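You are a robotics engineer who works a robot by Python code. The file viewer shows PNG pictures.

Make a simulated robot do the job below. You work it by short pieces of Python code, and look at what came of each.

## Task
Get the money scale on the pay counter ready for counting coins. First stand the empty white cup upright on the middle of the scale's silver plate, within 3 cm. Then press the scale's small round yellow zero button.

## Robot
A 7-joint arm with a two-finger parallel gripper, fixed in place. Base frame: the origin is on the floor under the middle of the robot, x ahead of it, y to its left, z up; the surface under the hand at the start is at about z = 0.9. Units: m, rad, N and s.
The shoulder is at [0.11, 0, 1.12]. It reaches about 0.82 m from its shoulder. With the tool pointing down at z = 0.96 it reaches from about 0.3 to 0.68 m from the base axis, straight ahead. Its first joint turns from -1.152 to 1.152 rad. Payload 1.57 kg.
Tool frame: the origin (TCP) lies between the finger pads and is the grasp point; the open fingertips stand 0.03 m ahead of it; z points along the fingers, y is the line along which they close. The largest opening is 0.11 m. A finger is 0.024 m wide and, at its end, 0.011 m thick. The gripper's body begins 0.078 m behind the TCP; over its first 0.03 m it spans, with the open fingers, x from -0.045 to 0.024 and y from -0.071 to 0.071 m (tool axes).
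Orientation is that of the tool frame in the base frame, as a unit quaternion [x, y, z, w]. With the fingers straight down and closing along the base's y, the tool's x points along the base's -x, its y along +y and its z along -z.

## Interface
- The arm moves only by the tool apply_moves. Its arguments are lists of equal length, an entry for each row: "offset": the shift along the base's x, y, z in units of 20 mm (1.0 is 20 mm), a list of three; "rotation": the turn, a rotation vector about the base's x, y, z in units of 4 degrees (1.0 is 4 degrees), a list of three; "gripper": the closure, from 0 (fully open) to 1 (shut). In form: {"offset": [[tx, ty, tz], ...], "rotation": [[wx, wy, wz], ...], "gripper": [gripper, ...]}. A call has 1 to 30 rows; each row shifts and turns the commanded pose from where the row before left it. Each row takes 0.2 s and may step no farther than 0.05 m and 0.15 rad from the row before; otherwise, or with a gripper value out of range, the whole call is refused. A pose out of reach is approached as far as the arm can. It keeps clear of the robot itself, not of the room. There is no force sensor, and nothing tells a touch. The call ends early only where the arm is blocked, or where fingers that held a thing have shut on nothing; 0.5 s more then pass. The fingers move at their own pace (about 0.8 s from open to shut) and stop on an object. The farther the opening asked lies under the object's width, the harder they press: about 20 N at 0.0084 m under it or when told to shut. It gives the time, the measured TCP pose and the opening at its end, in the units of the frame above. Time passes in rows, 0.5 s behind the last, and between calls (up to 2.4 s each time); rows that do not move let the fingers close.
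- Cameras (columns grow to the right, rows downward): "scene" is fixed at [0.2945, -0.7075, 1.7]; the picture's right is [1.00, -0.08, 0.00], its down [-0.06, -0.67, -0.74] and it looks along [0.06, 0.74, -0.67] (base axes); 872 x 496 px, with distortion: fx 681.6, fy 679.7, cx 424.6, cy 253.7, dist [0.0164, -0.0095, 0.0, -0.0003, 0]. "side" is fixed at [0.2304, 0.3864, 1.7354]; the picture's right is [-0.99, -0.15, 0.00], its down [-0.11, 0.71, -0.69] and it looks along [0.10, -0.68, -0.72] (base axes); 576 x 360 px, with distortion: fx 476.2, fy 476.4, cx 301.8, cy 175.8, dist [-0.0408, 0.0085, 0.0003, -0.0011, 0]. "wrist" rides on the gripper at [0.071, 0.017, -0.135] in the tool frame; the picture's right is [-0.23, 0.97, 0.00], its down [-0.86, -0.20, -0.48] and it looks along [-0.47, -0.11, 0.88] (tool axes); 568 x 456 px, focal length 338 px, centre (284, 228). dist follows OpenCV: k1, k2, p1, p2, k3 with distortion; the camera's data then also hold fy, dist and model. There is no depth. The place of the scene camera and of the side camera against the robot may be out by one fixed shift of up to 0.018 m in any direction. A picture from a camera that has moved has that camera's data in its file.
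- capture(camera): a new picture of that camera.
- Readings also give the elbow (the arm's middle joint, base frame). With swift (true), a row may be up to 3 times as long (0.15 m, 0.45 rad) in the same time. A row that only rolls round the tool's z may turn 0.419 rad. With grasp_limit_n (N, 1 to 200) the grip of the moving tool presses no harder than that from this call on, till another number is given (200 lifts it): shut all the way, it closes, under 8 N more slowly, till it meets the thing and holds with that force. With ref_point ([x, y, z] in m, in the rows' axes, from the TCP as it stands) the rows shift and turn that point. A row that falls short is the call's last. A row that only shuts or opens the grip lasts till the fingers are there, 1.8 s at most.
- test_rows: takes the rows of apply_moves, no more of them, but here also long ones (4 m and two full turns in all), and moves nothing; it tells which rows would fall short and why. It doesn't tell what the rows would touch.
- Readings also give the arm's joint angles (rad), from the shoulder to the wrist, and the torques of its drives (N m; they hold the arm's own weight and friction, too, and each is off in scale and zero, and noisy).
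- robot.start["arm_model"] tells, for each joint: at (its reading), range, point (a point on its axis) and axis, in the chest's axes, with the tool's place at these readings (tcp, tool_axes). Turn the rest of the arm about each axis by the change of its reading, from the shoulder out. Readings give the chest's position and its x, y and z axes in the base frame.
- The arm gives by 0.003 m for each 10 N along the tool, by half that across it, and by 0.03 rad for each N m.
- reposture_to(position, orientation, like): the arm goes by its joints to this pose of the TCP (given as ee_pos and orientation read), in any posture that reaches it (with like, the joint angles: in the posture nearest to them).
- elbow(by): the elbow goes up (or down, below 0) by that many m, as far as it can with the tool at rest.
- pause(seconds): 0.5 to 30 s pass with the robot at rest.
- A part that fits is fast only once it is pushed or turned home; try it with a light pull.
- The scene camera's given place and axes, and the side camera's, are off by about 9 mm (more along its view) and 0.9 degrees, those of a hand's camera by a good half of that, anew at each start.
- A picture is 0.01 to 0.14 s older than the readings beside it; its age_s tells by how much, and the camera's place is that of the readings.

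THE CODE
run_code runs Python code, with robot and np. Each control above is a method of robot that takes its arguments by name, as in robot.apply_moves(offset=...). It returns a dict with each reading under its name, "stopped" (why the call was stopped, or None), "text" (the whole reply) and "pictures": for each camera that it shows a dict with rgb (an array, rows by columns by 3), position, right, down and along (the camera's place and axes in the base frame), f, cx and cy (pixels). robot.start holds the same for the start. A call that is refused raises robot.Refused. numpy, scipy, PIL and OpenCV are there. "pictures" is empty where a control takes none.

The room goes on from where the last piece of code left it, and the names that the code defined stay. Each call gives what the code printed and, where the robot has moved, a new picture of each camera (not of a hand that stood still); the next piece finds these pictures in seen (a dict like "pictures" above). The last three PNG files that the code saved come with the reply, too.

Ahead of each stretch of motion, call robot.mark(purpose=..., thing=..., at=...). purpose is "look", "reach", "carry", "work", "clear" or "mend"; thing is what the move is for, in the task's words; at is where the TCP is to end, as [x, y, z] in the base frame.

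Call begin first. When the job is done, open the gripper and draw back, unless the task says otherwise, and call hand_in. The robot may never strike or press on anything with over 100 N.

Request:
begin()

```text
The code runs in /workdir/runs/start0.
time: 0.0
ee_pos: [0.3469, -0.109, 1.2302]
orientation: [0.001, 1.0, 0.0, 0.0]
width: 0.1101
joint angles: [0.22, -0.045, -0.035, 1.682, -0.002, 1.504, -0.255]
joint torques: [-0.04, -4.26, -0.12, -3.86, -0.58, 0.03, -0.01]
elbow: [0.1199, -0.003, 1.4597]
chest position: [0.1097, -0.0009, 1.1203]
chest axes: [[1.0, -0.0002, 0.0], [0.0002, 1.0, 0.0], [0.0, 0.0, 1.0]]
at 0 s; pictures: scene, wrist, side
```

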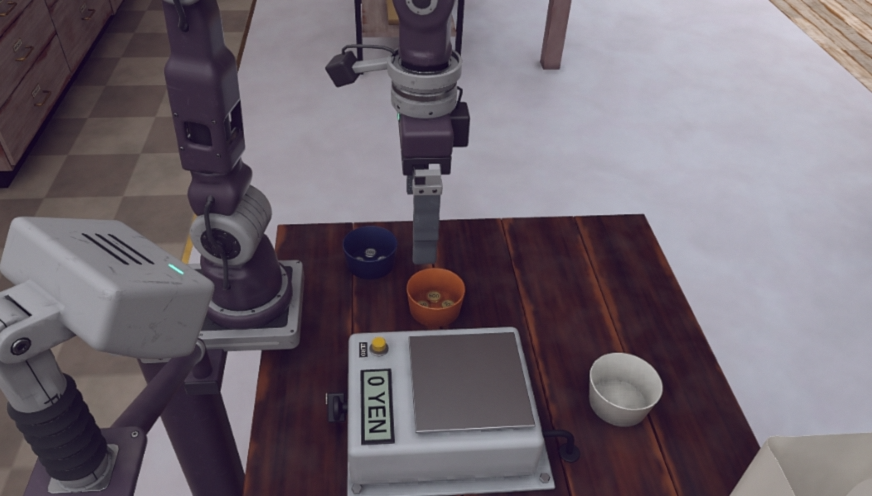

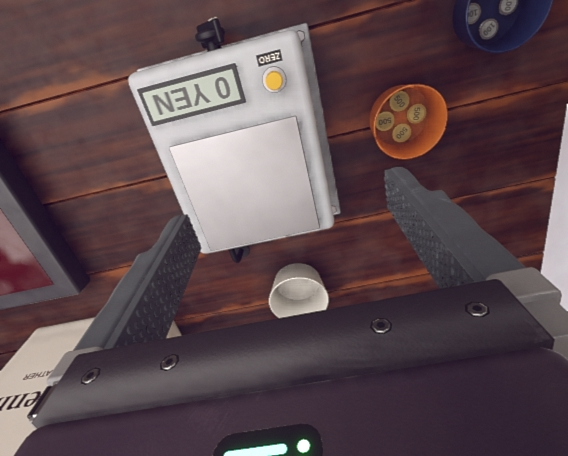

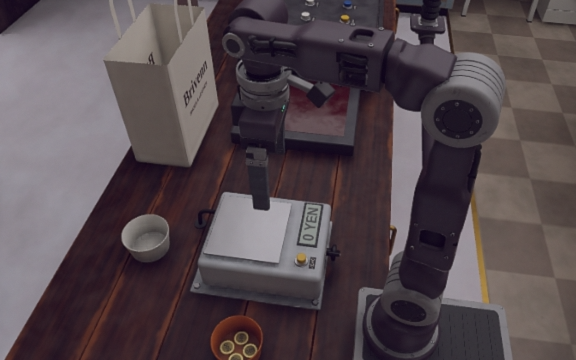

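```python
from PIL import Image
import cv2
S=robot.start
print({k:v for k,v in S.items() if k not in('pictures',)})
for n,p in S['pictures'].items():
    print(n,{k:v for k,v in p.items() if k!='rgb'})
    Image.fromarray(p['rgb']).save(f'{n}0.png')
def crop(p,box,s,name):
    im=Image.fromarray(p['rgb']).crop(box); im=im.resize((im.width*s,im.height*s),Image.BICUBIC); im.save(name)
P=S['pictures']
crop(P['scene'],(310,300,700,496),4,'a.png')
crop(P['side'],(100,170,360,330),5,'b.png')
crop(P['wrist'],(110,0,370,330),4,'c.png')
```

```text
{'stopped': None, 'text': 'time: 0.0\nee_pos: [0.3469, -0.109, 1.2302]\norientation: [0.001, 1.0, 0.0, 0.0]\nwidth: 0.1101\njoint angles: [0.22, -0.045, -0.035, 1.682, -0.002, 1.504, -0.255]\njoint torques: [-0.04, -4.26, -0.12, -3.86, -0.58, 0.03, -0.01]\nelbow: [0.1199, -0.003, 1.4597]\nchest position: [0.1097, -0.0009, 1.1203]\nchest axes: [[1.0, -0.0002, 0.0], [0.0002, 1.0, 0.0], [0.0, 0.0, 1.0]]', 'time': 0.0, 'ee_pos': [0.3469, -0.109, 1.2302], 'orientation': [0.001, 1.0, 0.0, 0.0], 'width': 0.1101, 'joint angles': [0.22, -0.045, -0.035, 1.682, -0.002, 1.504, -0.255], 'joint torques': [-0.04, -4.26, -0.12, -3.86, -0.58, 0.03, -0.01], 'elbow': [0.1199, -0.003, 1.4597], 'chest position': [0.1097, -0.0009, 1.1203], 'chest axes': [[1.0, -0.0002, 0.0], [0.0002, 1.0, 0.0], [0.0, 0.0, 1.0]], 'arm_model': {'at': [0.22061, -0.04555, -0.03438, 1.68285, -0.00209, 1.50412, -0.25412], 'range': [[-1.11701, 1.11701], [-1.46608, 2.05949], [-2.56563, 2.56563], [0.03491, 2.56563], [-2.86234, 2.86234], [-2.00713, 2.00713], [-3.00197, 3.00197]], 'point': [[0.0, 0.0, -0.114], [0.0, 0.0, 0.0], [-0.0045, 0.001, 0.1008], [0.0111, -0.0034, 0.3373], [0.0881, -0.0235, 0.359], [0.2363, -0.1101, 0.348], [0.2363, -0.1101, 0.284]], 'axis': [[0.0, 0.0, -1.0],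 [0.2189, 0.9758, 0.0], [-0.0445, 0.01, 0.999], [0.2523, 0.9677, 0.0016], [0.9655, -0.2516, -0.0664], [0.2521, 0.9677, -0.0005], [0.0001, -0.0006, -1.0]], 'slides': [False, False, False, False, False, False, False], 'tcp': [0.2363, -0.1102, 0.111], 'tool_axes': [[-1.0, 0.0007, -0.0001], [0.0007, 1.0, -0.0006], [0.0001, -0.0006, -1.0]]}}
scene {'position': array([ 0.2945, -0.7075,  1.7   ]), 'right': array([ 0.9967, -0.0814,  0.    ]), 'down': array([-0.055 , -0.6724, -0.7381]), 'along': array([ 0.0601,  0.7357, -0.6747]), 'f': 681.6, 'cx': 424.6, 'cy': 253.7, 'fy': 679.7, 'dist': array([ 0.0164, -0.0095,  0.    , -0.0003,  0.    ]), 'model': 'radial', 'age_s': 0.085}
wrist {'position': array([ 0.2746, -0.0939,  1.3658]), 'right': array([ 0.2291,  0.9734, -0.002 ]), 'down': array([ 0.8552, -0.2003,  0.478 ]), 'along': array([ 0.4648, -0.1112, -0.8784]), 'f': 337.7, 'cx': 284.0, 'cy': 228.0, 'age_s': 0.033}
side {'position': array([0.2304, 0.3864, 1.7354]), 'right': array([-0.9886, -0.1504,  0.    ]), 'down': array([-0.1086,  0.7136, -0.6921]), 'along': array([ 0.1041, -0.6842, -0.7218]), 'f': 476.2, 'cx': 301.8, 'cy': 175.8, 'fy': 476.4, 'dist': array([-0.0408,  0.0085,  0.0003, -0.0011,  0.    ]), 'model': 'radial', 'age_s': 0.067}
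at 0 s; pictures: a.png, b.png, c.png
```

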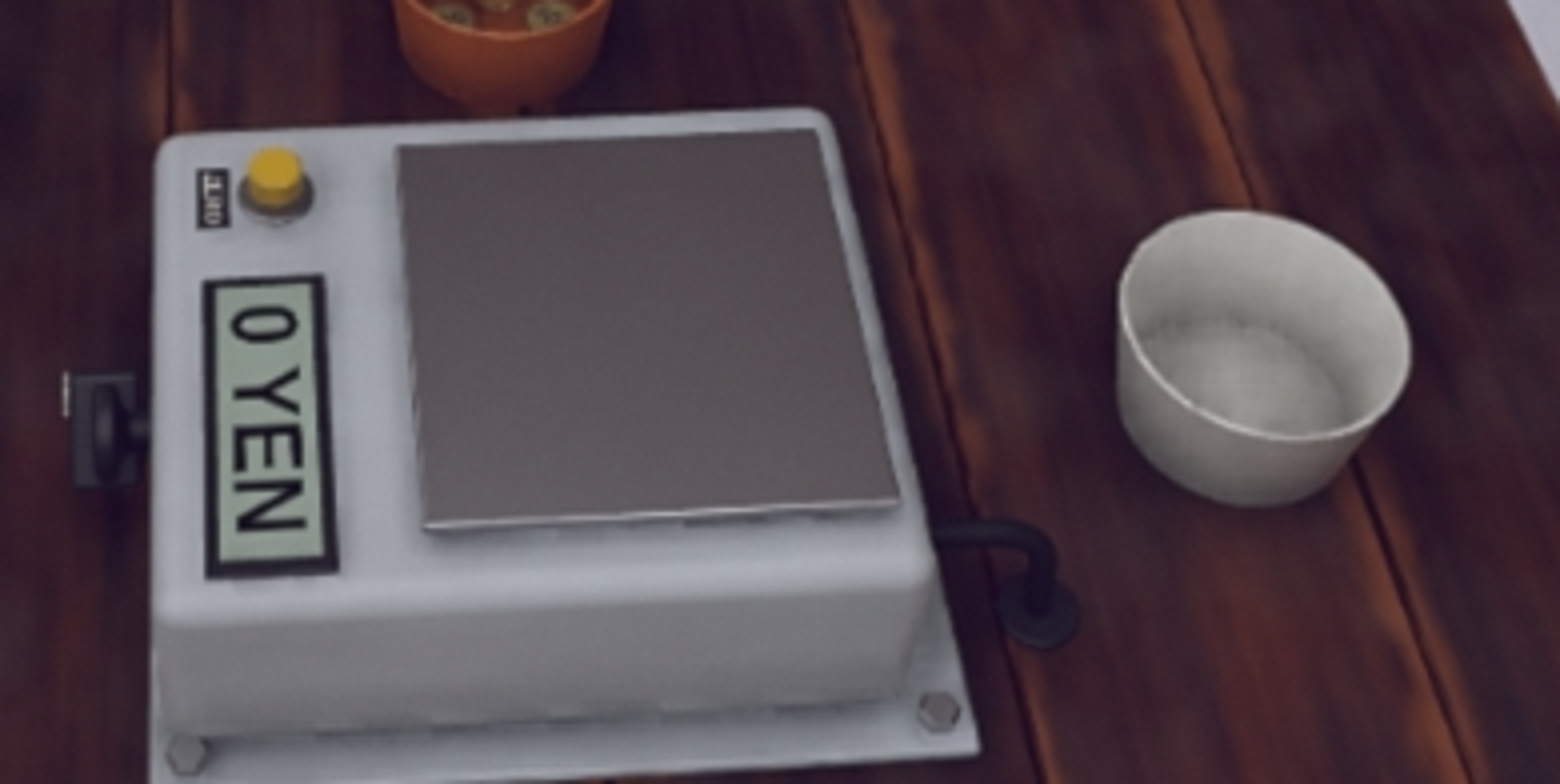

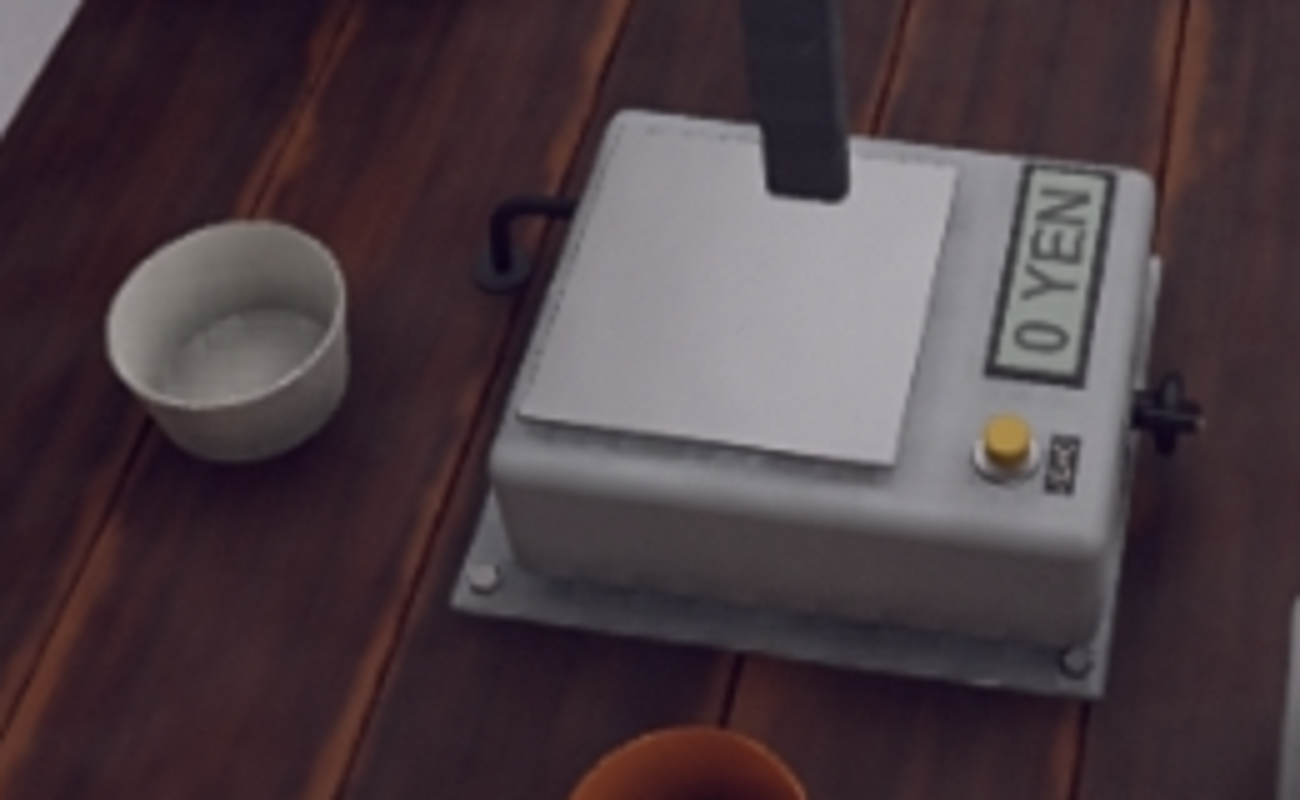

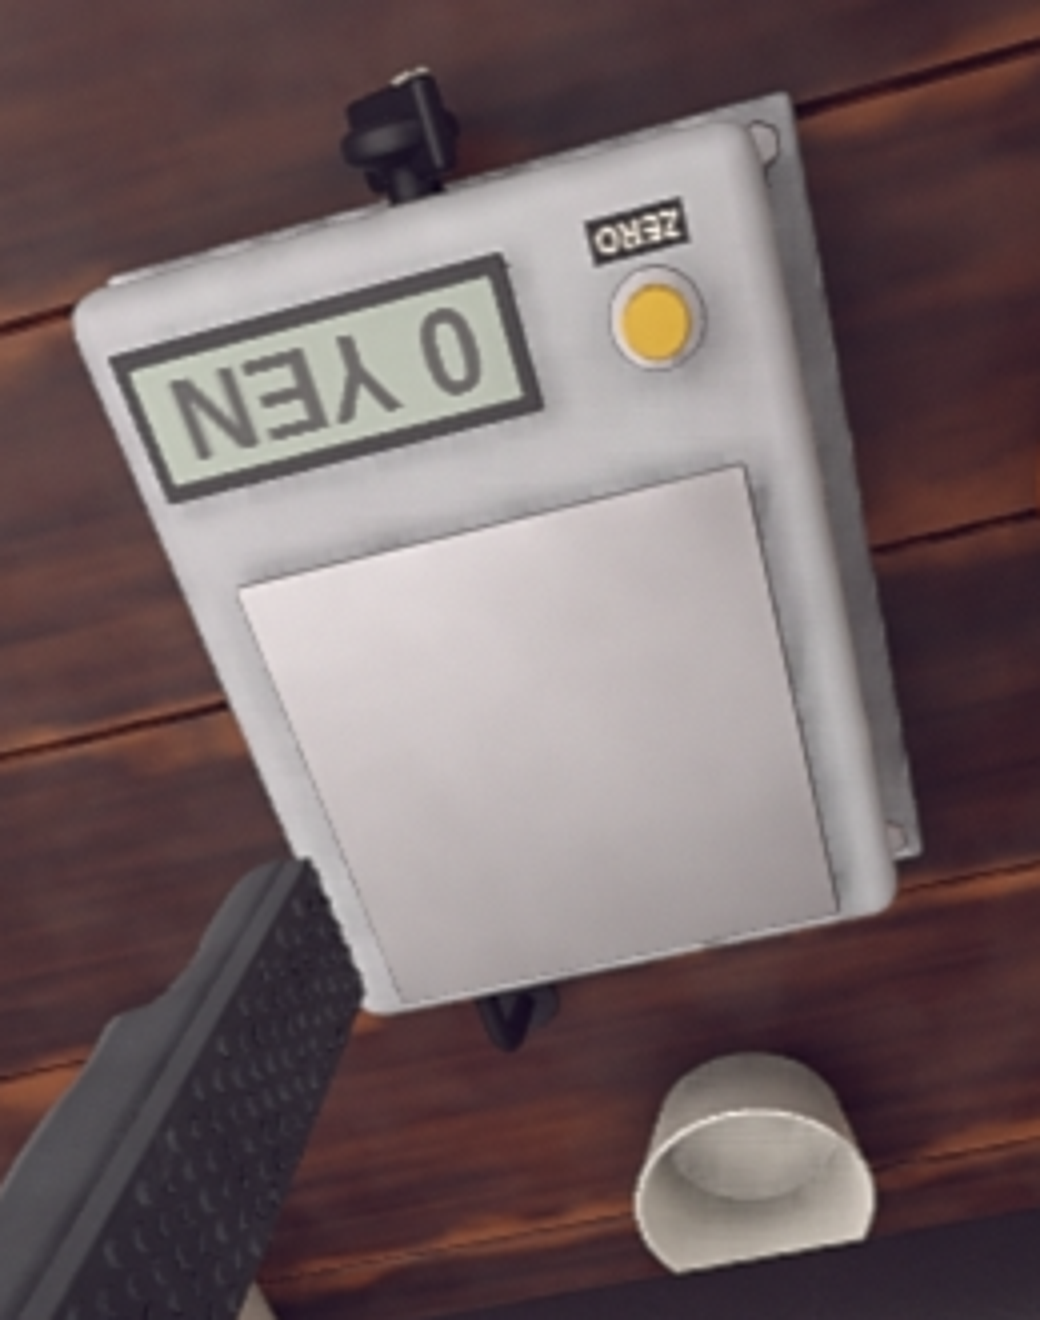

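```python
from scipy.optimize import least_squares
from scipy.spatial.transform import Rotation as Rot
def Rm(p):
    M=np.array([p['right'],p['down'],p['along']]); u,_,vt=np.linalg.svd(M); return u@vt
def K(p): return np.array([[p['f'],0,p['cx']],[0,p.get('fy',p['f']),p['cy']],[0,0,1.]])
def ray(p,uv):
    d=p.get('dist',np.zeros(5))
    n=cv2.undistortPoints(np.array([[uv]],float),K(p),np.array(d,float))[0,0]
    r=Rm(p).T@np.array([n[0],n[1],1]); return np.array(p['position']),r/np.linalg.norm(r)
def proj(p,X):
    X=np.atleast_2d(X); Xc=(X-p['position'])@Rm(p).T
    return cv2.projectPoints(Xc,np.zeros(3),np.zeros(3),K(p),np.array(p.get('dist',np.zeros(5)),float))[0][:,0]
def tri(obs):
    A=np.zeros((3,3));b=np.zeros(3)
    for p,uv in obs:
        o,r=ray(p,uv);M=np.eye(3)-np.outer(r,r);A+=M;b+=M@o
    X=np.linalg.solve(A,b)
    return X,[np.round(proj(p,X)[0]-uv,1) for p,uv in obs]
def onz(p,uv,z):
    o,r=ray(p,uv); return o+r*(z-o[2])/r[2]
sc=lambda u,v:np.array([310+u/4,300+v/4]); sd=lambda u,v:np.array([100+u/5,170+v/5]); wr=lambda u,v:np.array([110+u/4,v/4])
pts={'A':(sc(397,147),sd(893,466),wr(745,463)),'B':(sc(815,128),sd(517,416),wr(839,912)),'C':(sc(900,501),None,wr(402,1005)),'D':(sc(424,527),sd(957,168),wr(238,589)),
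'btn':(sc(275,167),sd(1008,436),wr(657,322)),
'L1':(sc(203,281),sd(1085,388),wr(503,252)),'L2':(sc(325,274),sd(985,378),wr(544,409)),'L3':(sc(339,573),sd(1024,163),wr(171,504)),'L4':(sc(206,579),sd(1116,170),wr(108,356)),
'base1':(None,sd(1103,697),wr(789,92)),'base2':(None,sd(450,606),wr(919,853))}
names=['scene','side','wrist']
for k,v in pts.items():
    obs=[(P[n],uv) for n,uv in zip(names,v) if uv is not None]
    X,e=tri(obs); print(k,X.round(4),e)
    if len(obs)==3: print('    ',[tri([obs[i],obs[j]])[0].round(4) for i,j in((0,1),(0,2),(1,2))])
crop(P['scene'],(380,150,480,290),7,'a.png')
crop(P['side'],(220,130,300,230),9,'b.png')
crop(P['wrist'],(0,0,568,456),3,'c.png')
```

```text
A [ 0.3378 -0.0959  0.9882] [array([10.5, -1.6]), array([ 5. , -0.2]), array([ 0.1, -5.6])]
     [array([ 0.3351, -0.0947,  0.9872]), array([ 0.3327, -0.0988,  0.9931]), array([ 0.3461, -0.0974,  0.9825])]
B [ 0.481  -0.0959  0.9872] [array([ 9.4, -2.8]), array([5.4, 0.3]), array([ 0.5, -3.1])]
     [array([ 0.4796, -0.0947,  0.9855]), array([ 0.4732, -0.0997,  0.9935]), array([ 0.4916, -0.0981,  0.9804])]
C [ 0.4755 -0.2454  0.9886] [array([ 6.8, -4.1]), array([-3.5, -6.5])]
D [ 0.338  -0.2438  0.9858] [array([13.2, -2.6]), array([4.8, 0. ]), array([-1.6, -5.8])]
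     [array([ 0.3348, -0.2434,  0.9846]), array([ 0.3329, -0.2448,  0.9877]), array([ 0.3473, -0.2473,  0.9794])]
btn [ 0.297  -0.1099  0.997 ] [array([11.4, -1.1]), array([ 5. , -0.4]), array([-0. , -7.1])]
     [array([ 0.2938, -0.1086,  0.9964]), array([ 0.2923, -0.1124,  1.0013]), array([ 0.3052, -0.1117,  0.9908])]
L1 [ 0.2725 -0.1452  0.9831] [array([12.3, -1. ]), array([ 4.8, -0.4]), array([-0.9, -7.8])]
     [array([ 0.2689, -0.1441,  0.9828]), array([ 0.268 , -0.1468,  0.9859]), array([ 0.2807, -0.147 ,  0.9775])]
L2 [ 0.3116 -0.1449  0.9828] [array([11.5, -1.2]), array([ 4.6, -0.6]), array([ 0.1, -7. ])]
     [array([ 0.3083, -0.1432,  0.9817]), array([ 0.307 , -0.1474,  0.9877]), array([ 0.3202, -0.1481,  0.9741])]
L3 [ 0.3119 -0.2549  0.9809] [array([13.6, -2.2]), array([ 4.6, -0. ]), array([-2.1, -6.4])]
     [array([ 0.3085, -0.2546,  0.98  ]), array([ 0.307 , -0.2558,  0.9824]), array([ 0.3208, -0.2578,  0.9755])]
L4 [ 0.2727 -0.2553  0.9825] [array([14.1, -1.8]), array([5. , 0.1]), array([-2.7, -6.6])]
     [array([ 0.2694, -0.2552,  0.9824]), array([ 0.2676, -0.256 ,  0.9829]), array([ 0.2812, -0.2559,  0.9806])]
base1 [ 0.2605 -0.0626  0.8951] [array([0.7, 0. ]), array([0.4, 1.3])]
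base2 [ 0.5229 -0.0636  0.8906] [array([0.9, 0.6]), array([-0.1,  1.4])]
at 0 s; pictures: a.png, b.png, c.png
```

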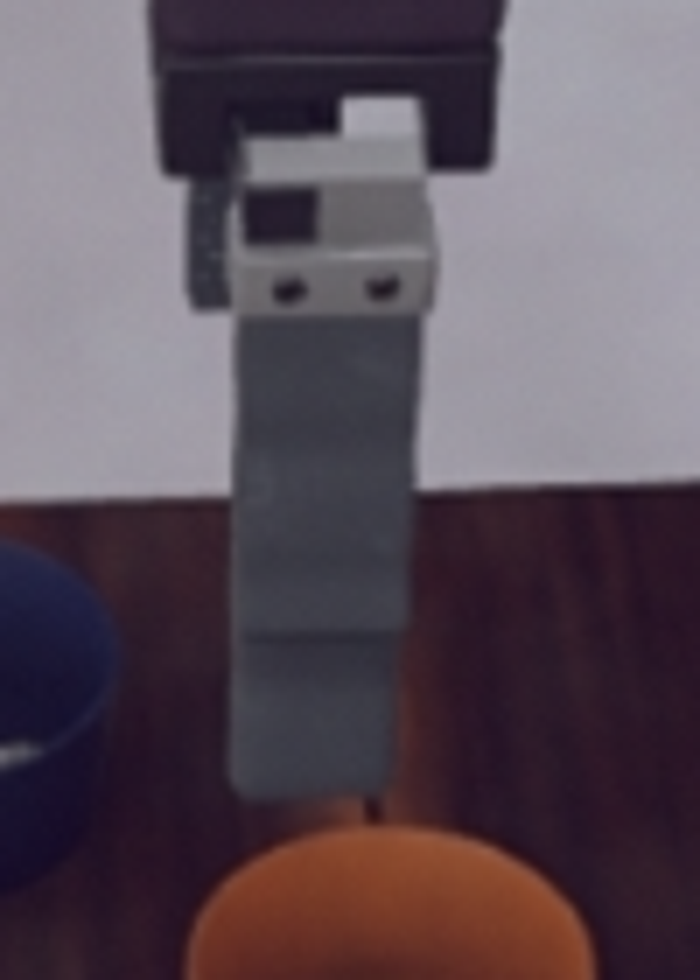

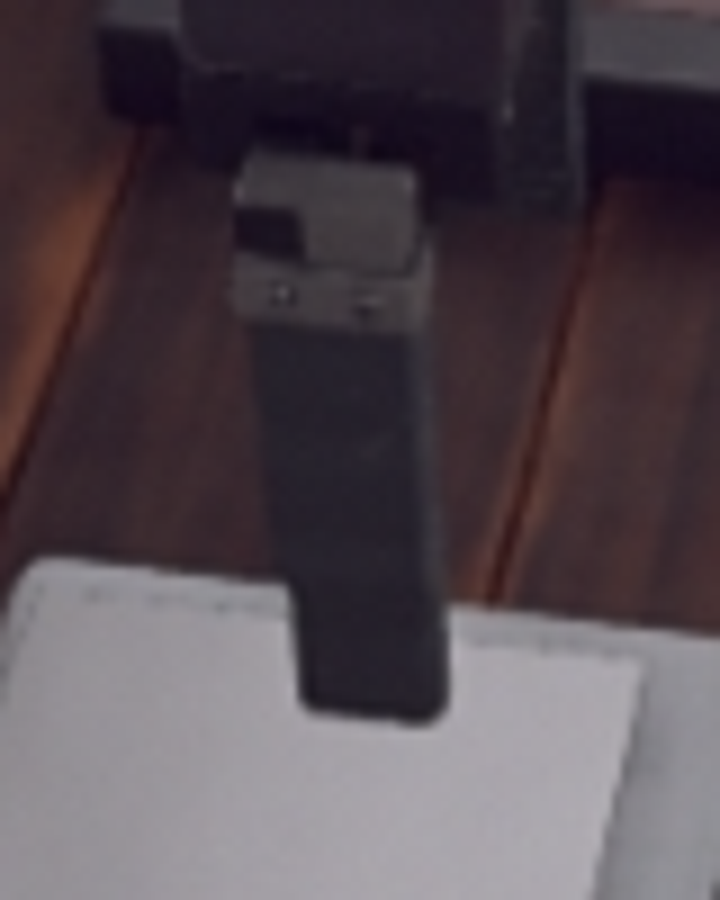

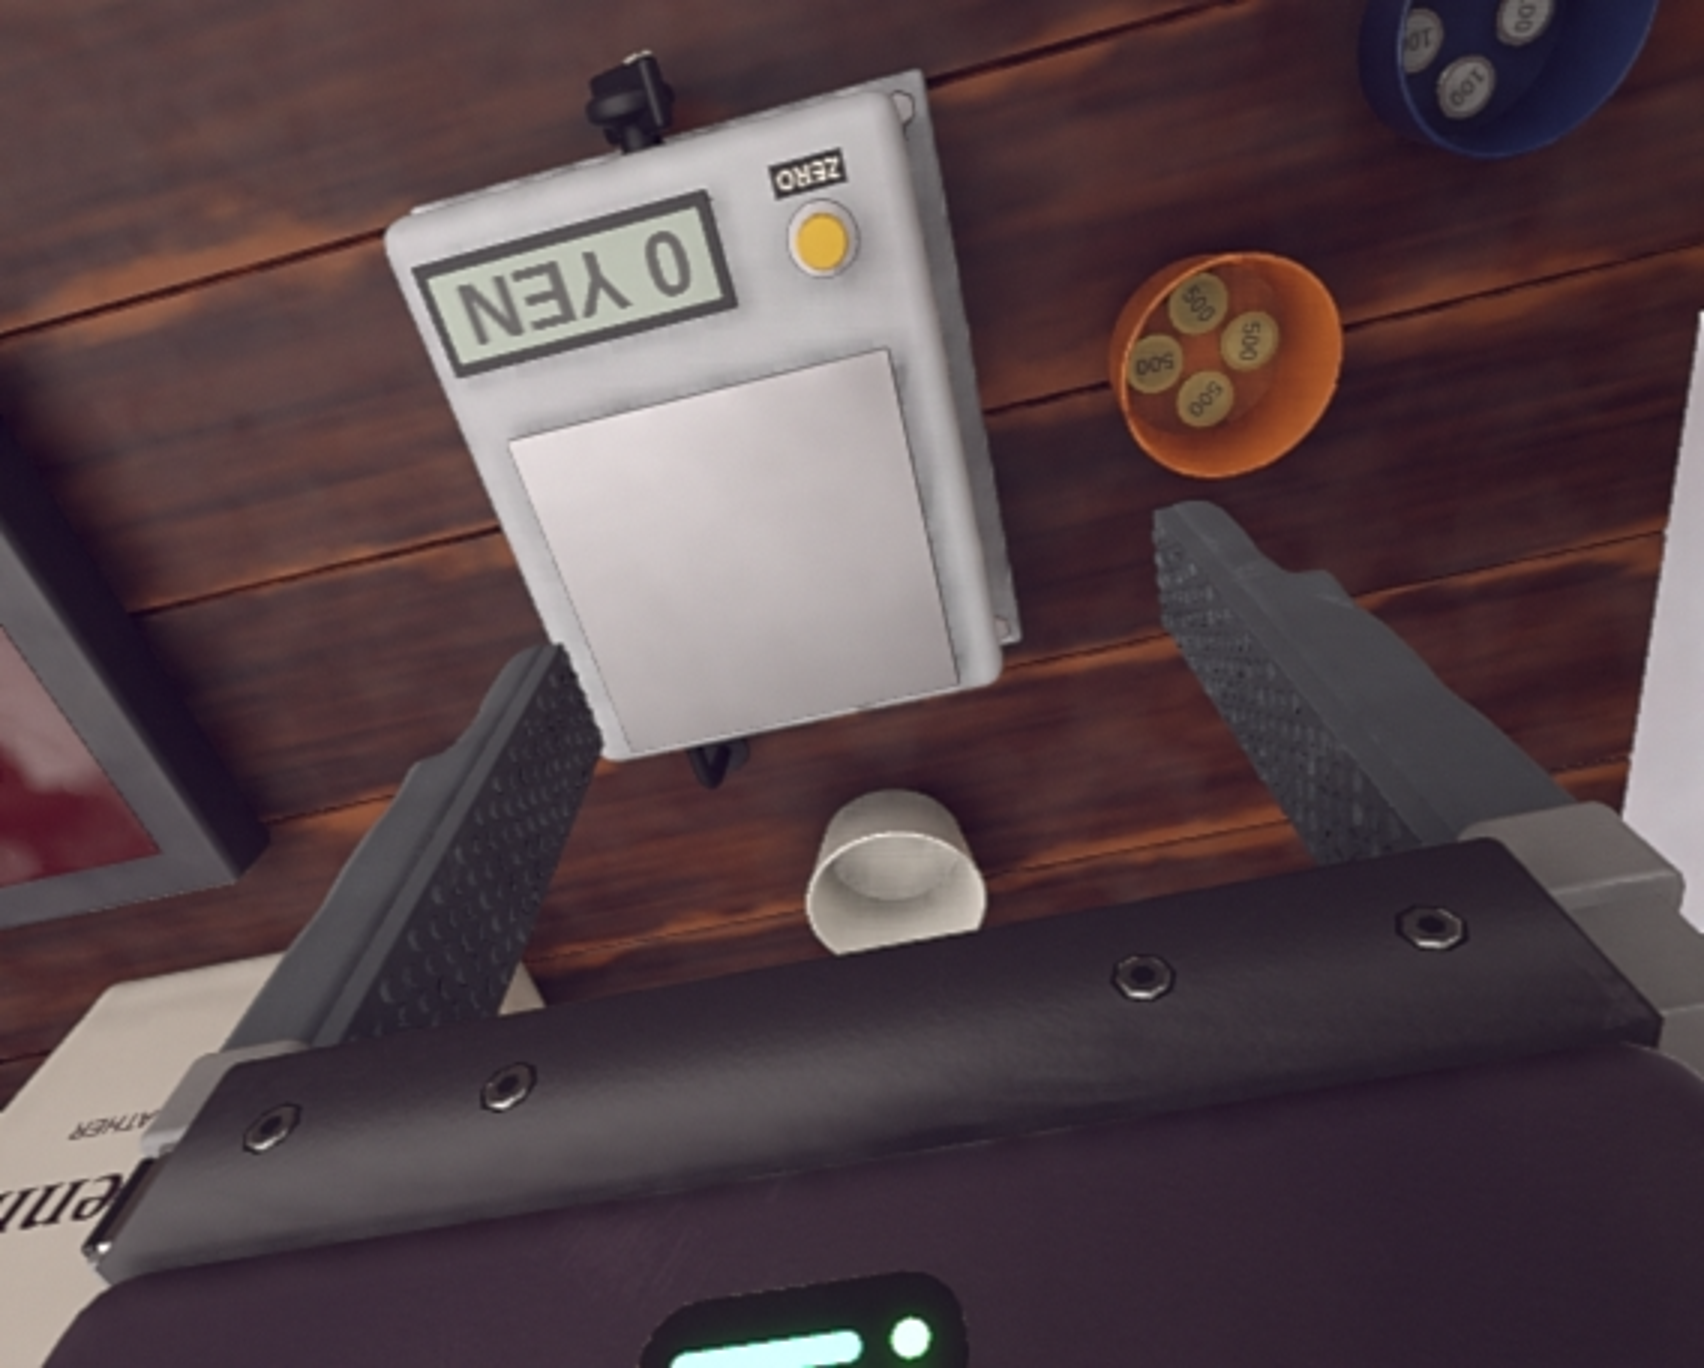

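```python
def toolpose(r): return np.array(r['ee_pos']),Rot.from_quat(r['orientation']).as_matrix()
t0,R0=toolpose(S)
T=lambda x:t0+R0@np.array(x)
known=[('scene',T([0,-0.066,0.03]),np.array([380+310/7,150+800/7])),('scene',T([0.012,0.055,0.03]),np.array([380+186/7,150+310/7])),
('side',T([0,0.066,0.03]),np.array([220+372/9,130+720/9])),('side',T([0.012,-0.055,0.03]),np.array([220+580/9,130+218/9])),
('wrist',T([0.012,0.055,0.03]),np.array([1153,510])/3),('wrist',T([-0.012,0.055,0.03]),np.array([1163,628])/3),
('wrist',T([0.012,-0.055,0.03]),np.array([560,643])/3),('wrist',T([-0.012,-0.055,0.03]),np.array([603,745])/3)]
for n,X,uv in known: print(n,proj(P[n],X)[0].round(1),uv.round(1))
def adj(p,d):
    # d: camera-frame shift and rotation
    q=dict(p);M=Rm(p);q['position']=p['position']+M.T@d[:3];M2=Rot.from_rotvec(d[3:]).as_matrix()@M
    q['right'],q['down'],q['along']=M2;return q
rim={'scene':[sc(*x) for x in[(1120,295),(1140,245),(1190,215),(1240,211),(1300,225),(1370,275),(1410,350),(1385,410),(1300,439),(1220,420),(1150,365)]],
'side':[sd(*x) for x in[(107,325),(130,272),(190,232),(255,221),(320,245),(345,295),(320,350),(260,394),(190,408),(130,380)]],
'wrist':[wr(*x) for x in[(636,1205),(660,1150),(700,1120),(750,1110),(810,1122),(855,1155),(876,1200),(660,1260)]]}
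keys=list(pts)
def res(x):
    C={n:adj(P[n],x[6*i:6*i+6]) for i,n in enumerate(names)};r=[]
    for i,n in enumerate(names):
        s=(0.004,0.006) if n=='wrist' else (0.009,0.01)
        r+=list(x[6*i:6*i+3]/s[0])+list(x[6*i+3:6*i+6]/s[1])
    X=x[22:].reshape(-1,3);D=dict(zip(keys,X))
    for k in keys:
        for n,uv in zip(names,pts[k]):
            if uv is not None:r+=list((proj(C[n],D[k])[0]-uv)/0.6)
    for n,Xk,uv in known:r+=list((proj(C[n],Xk)[0]-uv)/(3 if n=='wrist' else 1.2))
    for g in(['A','B','C','D'],['L1','L2','L3','L4'],['base1','base2']):
        z=np.array([D[k][2] for k in g]);r+=list((z-z.mean())/0.0005)
    c=x[18:22]
    for n in names:
        for uv in rim[n]:r.append((np.linalg.norm(onz(C[n],uv,c[2])[:2]-c[:2])-c[3])/0.001)
    return np.array(r)
x0=np.r_[np.zeros(18),[0.62,-0.13,0.95,0.045],np.concatenate([tri([(P[n],uv) for n,uv in zip(names,pts[k]) if uv is not None])[0] for k in keys])]
sol=least_squares(res,x0,x_scale=0.01);x=sol.x
print(sol.cost,x[:18].reshape(3,6).round(4));print('cup',x[18:22].round(4))
D=dict(zip(keys,x[22:].reshape(-1,3)))
for k in keys:print(k,D[k].round(4))
print(np.sqrt(np.diag(np.linalg.inv(sol.jac.T@sol.jac)))[18:25].round(4))
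C={n:adj(P[n],x[6*i:6*i+6]) for i,n in enumerate(names)}
cup=x[18:22]
for z in(0.89,0.895,0.9,0.905):
    print(z,[np.linalg.norm(onz(C[n],uv,z)[:2]-cup[:2]).round(4) for n,uv in[('scene',sc(1260,505)),('scene',sc(1160,465)),('scene',sc(1320,485)),('side',sd(235,462)),('side',sd(310,435)),('side',sd(180,446)),('wrist',wr(750,1052)),('wrist',wr(690,1072)),('wrist',wr(815,1075))]])
```

```text
scene [432.7 261.1] [424.3 264.3]
scene [413.9 193.4] [406.6 194.3]
side [266.9 211.1] [261.3 210. ]
side [289.2 155.1] [284.4 154.2]
wrist [389.9 157.1] [384.3 170. ]
wrist [393.6 200. ] [387.7 209.3]
wrist [183.2 202.6] [186.7 214.3]
wrist [198.6 240.1] [201.  248.3]
18.90262200533615 [[ 0.0042 -0.003   0.0123  0.0008 -0.0072  0.0176]
 [ 0.0009  0.0023  0.0005 -0.0017 -0.0099  0.0044]
 [ 0.0005 -0.0047 -0.0078 -0.002  -0.0009 -0.0036]]
cup [ 0.6273 -0.153   0.947   0.0476]
A [ 0.3363 -0.0942  0.9883]
B [ 0.4794 -0.0945  0.9883]
C [ 0.4797 -0.2428  0.9884]
D [ 0.3363 -0.2421  0.9882]
btn [ 0.2955 -0.1083  0.9975]
L1 [ 0.2711 -0.1434  0.9837]
L2 [ 0.3103 -0.1435  0.9837]
L3 [ 0.3104 -0.2529  0.9835]
L4 [ 0.271  -0.2532  0.9838]
base1 [ 0.2509 -0.0593  0.9018]
base2 [ 0.5091 -0.0602  0.9016]
[0.0027 0.0017 0.0031 0.0004 0.0011 0.0012 0.0024]
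0.89 [np.float64(0.0354), np.float64(0.034), np.float64(0.0375), np.float64(0.036), np.float64(0.0356), np.float64(0.0383), np.float64(0.0363), np.float64(0.0367), np.float64(0.0371)]
0.895 [np.float64(0.0386), np.float64(0.0373), np.float64(0.0388), np.float64(0.0393), np.float64(0.0391), np.float64(0.0396), np.float64(0.0397), np.float64(0.0393), np.float64(0.0391)]
0.9 [np.float64(0.0418), np.float64(0.0407), np.float64(0.0403), np.float64(0.0427), np.float64(0.0426), np.float64(0.0412), np.float64(0.0431), np.float64(0.042), np.float64(0.0413)]
0.905 [np.float64(0.0452), np.float64(0.0441), np.float64(0.0422), np.float64(0.0461), np.float64(0.0462), np.float64(0.0431), np.float64(0.0465), np.float64(0.0448), np.float64(0.0438)]
at 0 s; pictures: none, as the robot has not moved
```

```python
def path(ctrl,n):
    ctrl=np.array(ctrl,float);u=np.linspace(0,1,400)
    from scipy.special import comb
    m=len(ctrl)-1;B=sum(comb(m,i)*(u**i*(1-u)**(m-i))[:,None]*ctrl[i] for i in range(m+1))
    L=np.r_[0,np.cumsum(np.linalg.norm(np.diff(B,axis=0),axis=1))]
    t=np.linspace(0,1,n+1);s=(3*t**2-2*t**3)*L[-1]
    return np.stack([np.interp(s,L,B[:,k]) for k in range(3)],1)
def rows(W,g,rot=None):
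    n=len(W)-1;off=np.diff(W,axis=0)/0.02
    g=np.broadcast_to(np.array(g,float),(n,))
    t=np.linspace(0,1,n+1);s=np.diff(3*t**2-2*t**3)
    ro=np.zeros((n,3)) if rot is None else s[:,None]*np.array(rot)/np.radians(4)
    return dict(offset=off.tolist(),rotation=ro.tolist(),gripper=g.tolist())
pre=np.array([0.627,-0.153,1.01])
W=path([t0,[0.55,-0.145,1.19],[0.622,-0.153,1.10],pre],14)
print(W.round(3),np.linalg.norm(np.diff(W,axis=0),axis=1).max())
print(robot.test_rows(**rows(np.vstack([W,path([pre,[0.627,-0.153,0.94]],5)[1:]]),0))['text'])
```

```text
[[ 0.347 -0.109  1.23 ]
 [ 0.352 -0.11   1.229]
 [ 0.368 -0.113  1.226]
 [ 0.391 -0.117  1.22 ]
 [ 0.42  -0.122  1.212]
 [ 0.454 -0.127  1.2  ]
 [ 0.49  -0.133  1.185]
 [ 0.526 -0.139  1.165]
 [ 0.559 -0.144  1.141]
 [ 0.586 -0.148  1.113]
 [ 0.606 -0.151  1.083]
 [ 0.619 -0.152  1.055]
 [ 0.625 -0.153  1.031]
 [ 0.627 -0.153  1.016]
 [ 0.627 -0.153  1.01 ]] 0.04119012880192321
every row is in reach
at 0 s; pictures: scene, wrist, side
```

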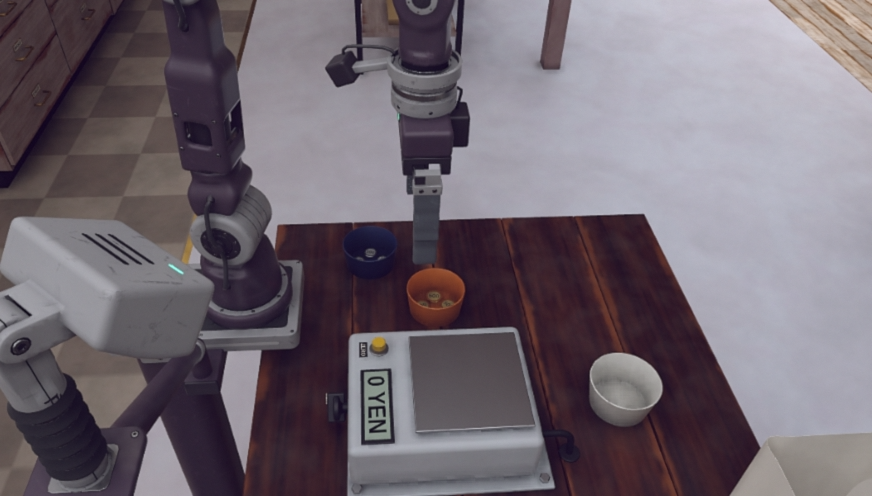

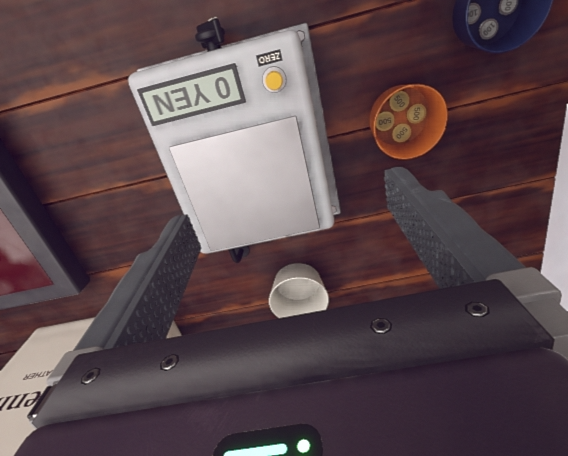

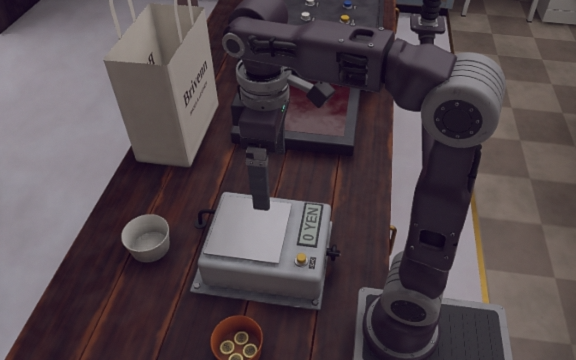

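```python
robot.mark(purpose='reach',thing='empty white cup',at=[0.627,-0.153,0.942])
r1=robot.apply_moves(**rows(W,0));cmd=pre.copy()
print(r1['text']);P1=r1['pictures']
crop(P1['scene'],(560,270,720,440),6,'a.png')
crop(P1['side'],(90,160,210,280),8,'b.png')
crop(P1['wrist'],(0,0,568,456),3,'c.png')
```

```text
time: 3.3
ee_pos: [0.6254, -0.1526, 1.0097]
orientation: [0.0, 1.0, 0.0, 0.0]
width: 0.1101
joint angles: [0.213, 0.976, 0.03, 0.866, -0.026, 1.3, -0.188]
joint torques: [-0.11, -12.9, -0.6, -3.91, -0.57, 0.05, 0.02]
elbow: [0.3975, -0.0631, 1.2883]
joints allow a turn about the tool's z of: [3.491, -3.142]
chest position: [0.1097, -0.0009, 1.1203]
chest axes: [[1.0, 0.0, 0.0], [0.0, 1.0, 0.0], [0.0, 0.0, 1.0]]
Traceback (most recent call last):
  File "code5", line 5, in <module>
    crop(P1['scene'],(560,270,720,440),6,'a.png')
         ~~^^^^^^^^^
KeyError: 'scene'
at 3 s; pictures: scene, wrist, side
```

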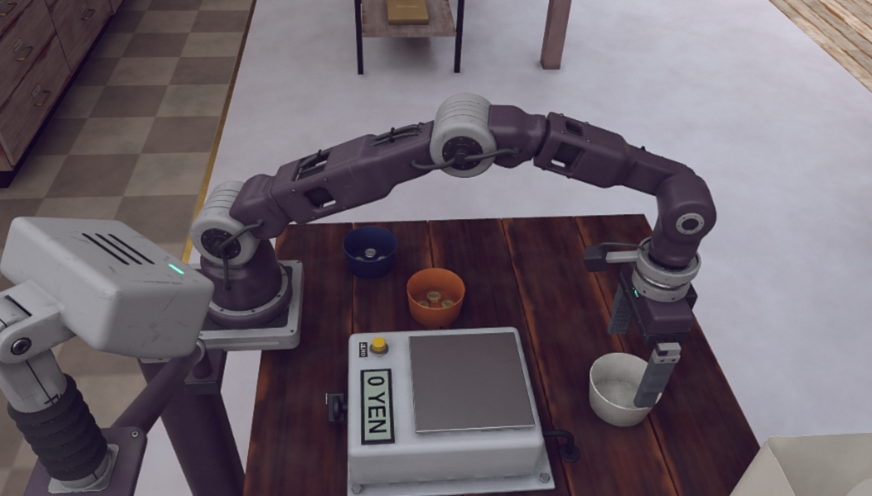

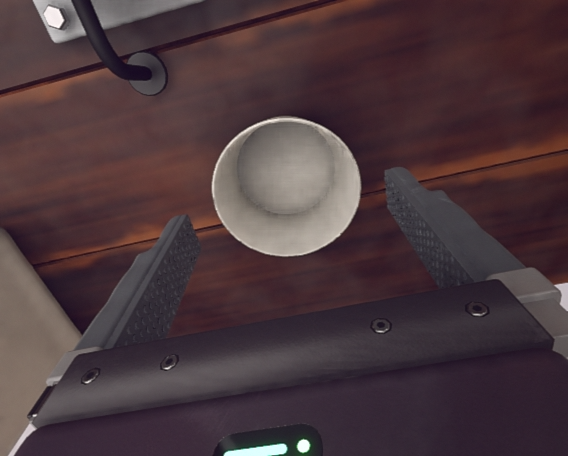

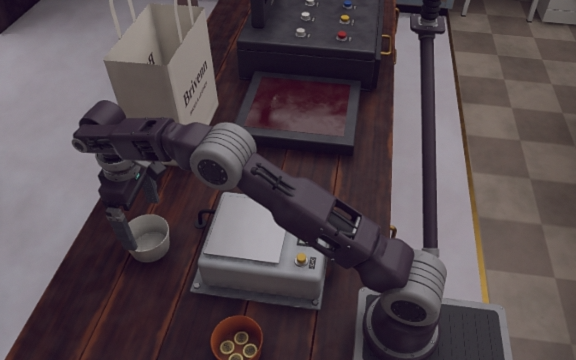

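```python
P1=dict(seen)
crop(P1['scene'],(560,270,720,440),6,'a.png')
crop(P1['side'],(90,160,210,280),8,'b.png')
crop(P1['wrist'],(0,0,568,456),3,'c.png')
print({k:v for k,v in P1['wrist'].items() if k!='rgb'})
g=cv2.cvtColor(P1['wrist']['rgb'],cv2.COLOR_RGB2GRAY).astype(float)
from scipy.ndimage import map_coordinates
G=P1['wrist']['rgb'][:,:,2].astype(float)
rim1=[]
for a in np.linspace(0,2*np.pi,24,endpoint=False):
    rr=np.arange(60,85,0.25);u=286+rr*np.cos(a);v=186+rr*np.sin(a)
    pr=map_coordinates(G,[v-0.5,u-0.5],order=1);d=np.convolve(pr,[1,1,1,0,-1,-1,-1],'same');i=5+np.argmin(d[5:-5]);rim1.append([u[i],v[i]])
rim1=np.array(rim1)
def circ(p,uvs,z):
    Q=np.array([onz(p,uv,z)[:2] for uv in uvs]);s=least_squares(lambda c:np.linalg.norm(Q-c[:2],axis=1)-c[2],np.r_[Q.mean(0),0.04]);return s.x.round(4),np.std(s.fun).round(5)
for z in(0.94,0.945,0.95):print(z,circ(P1['wrist'],rim1,z),circ(adj(P1['wrist'],x[12:18]),rim1,z))
```

```text
{'position': array([ 0.5549, -0.1364,  1.1453]), 'right': array([ 0.2279,  0.9737, -0.0012]), 'down': array([ 0.855 , -0.1996,  0.4787]), 'along': array([ 0.4658, -0.1101, -0.878 ]), 'f': 337.7, 'cx': 284.0, 'cy': 228.0, 'age_s': 0.032}
0.94 (array([ 0.6397, -0.1549,  0.0486]), np.float64(0.00012)) (array([ 0.6336, -0.1526,  0.0496]), np.float64(0.00012))
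0.945 (array([ 0.6376, -0.1544,  0.0474]), np.float64(0.00012)) (array([ 0.6315, -0.1521,  0.0484]), np.float64(0.00011))
0.95 (array([ 0.6355, -0.154 ,  0.0462]), np.float64(0.00011)) (array([ 0.6295, -0.1517,  0.0473]), np.float64(0.00011))
at 3 s; pictures: a.png, b.png, c.png
```

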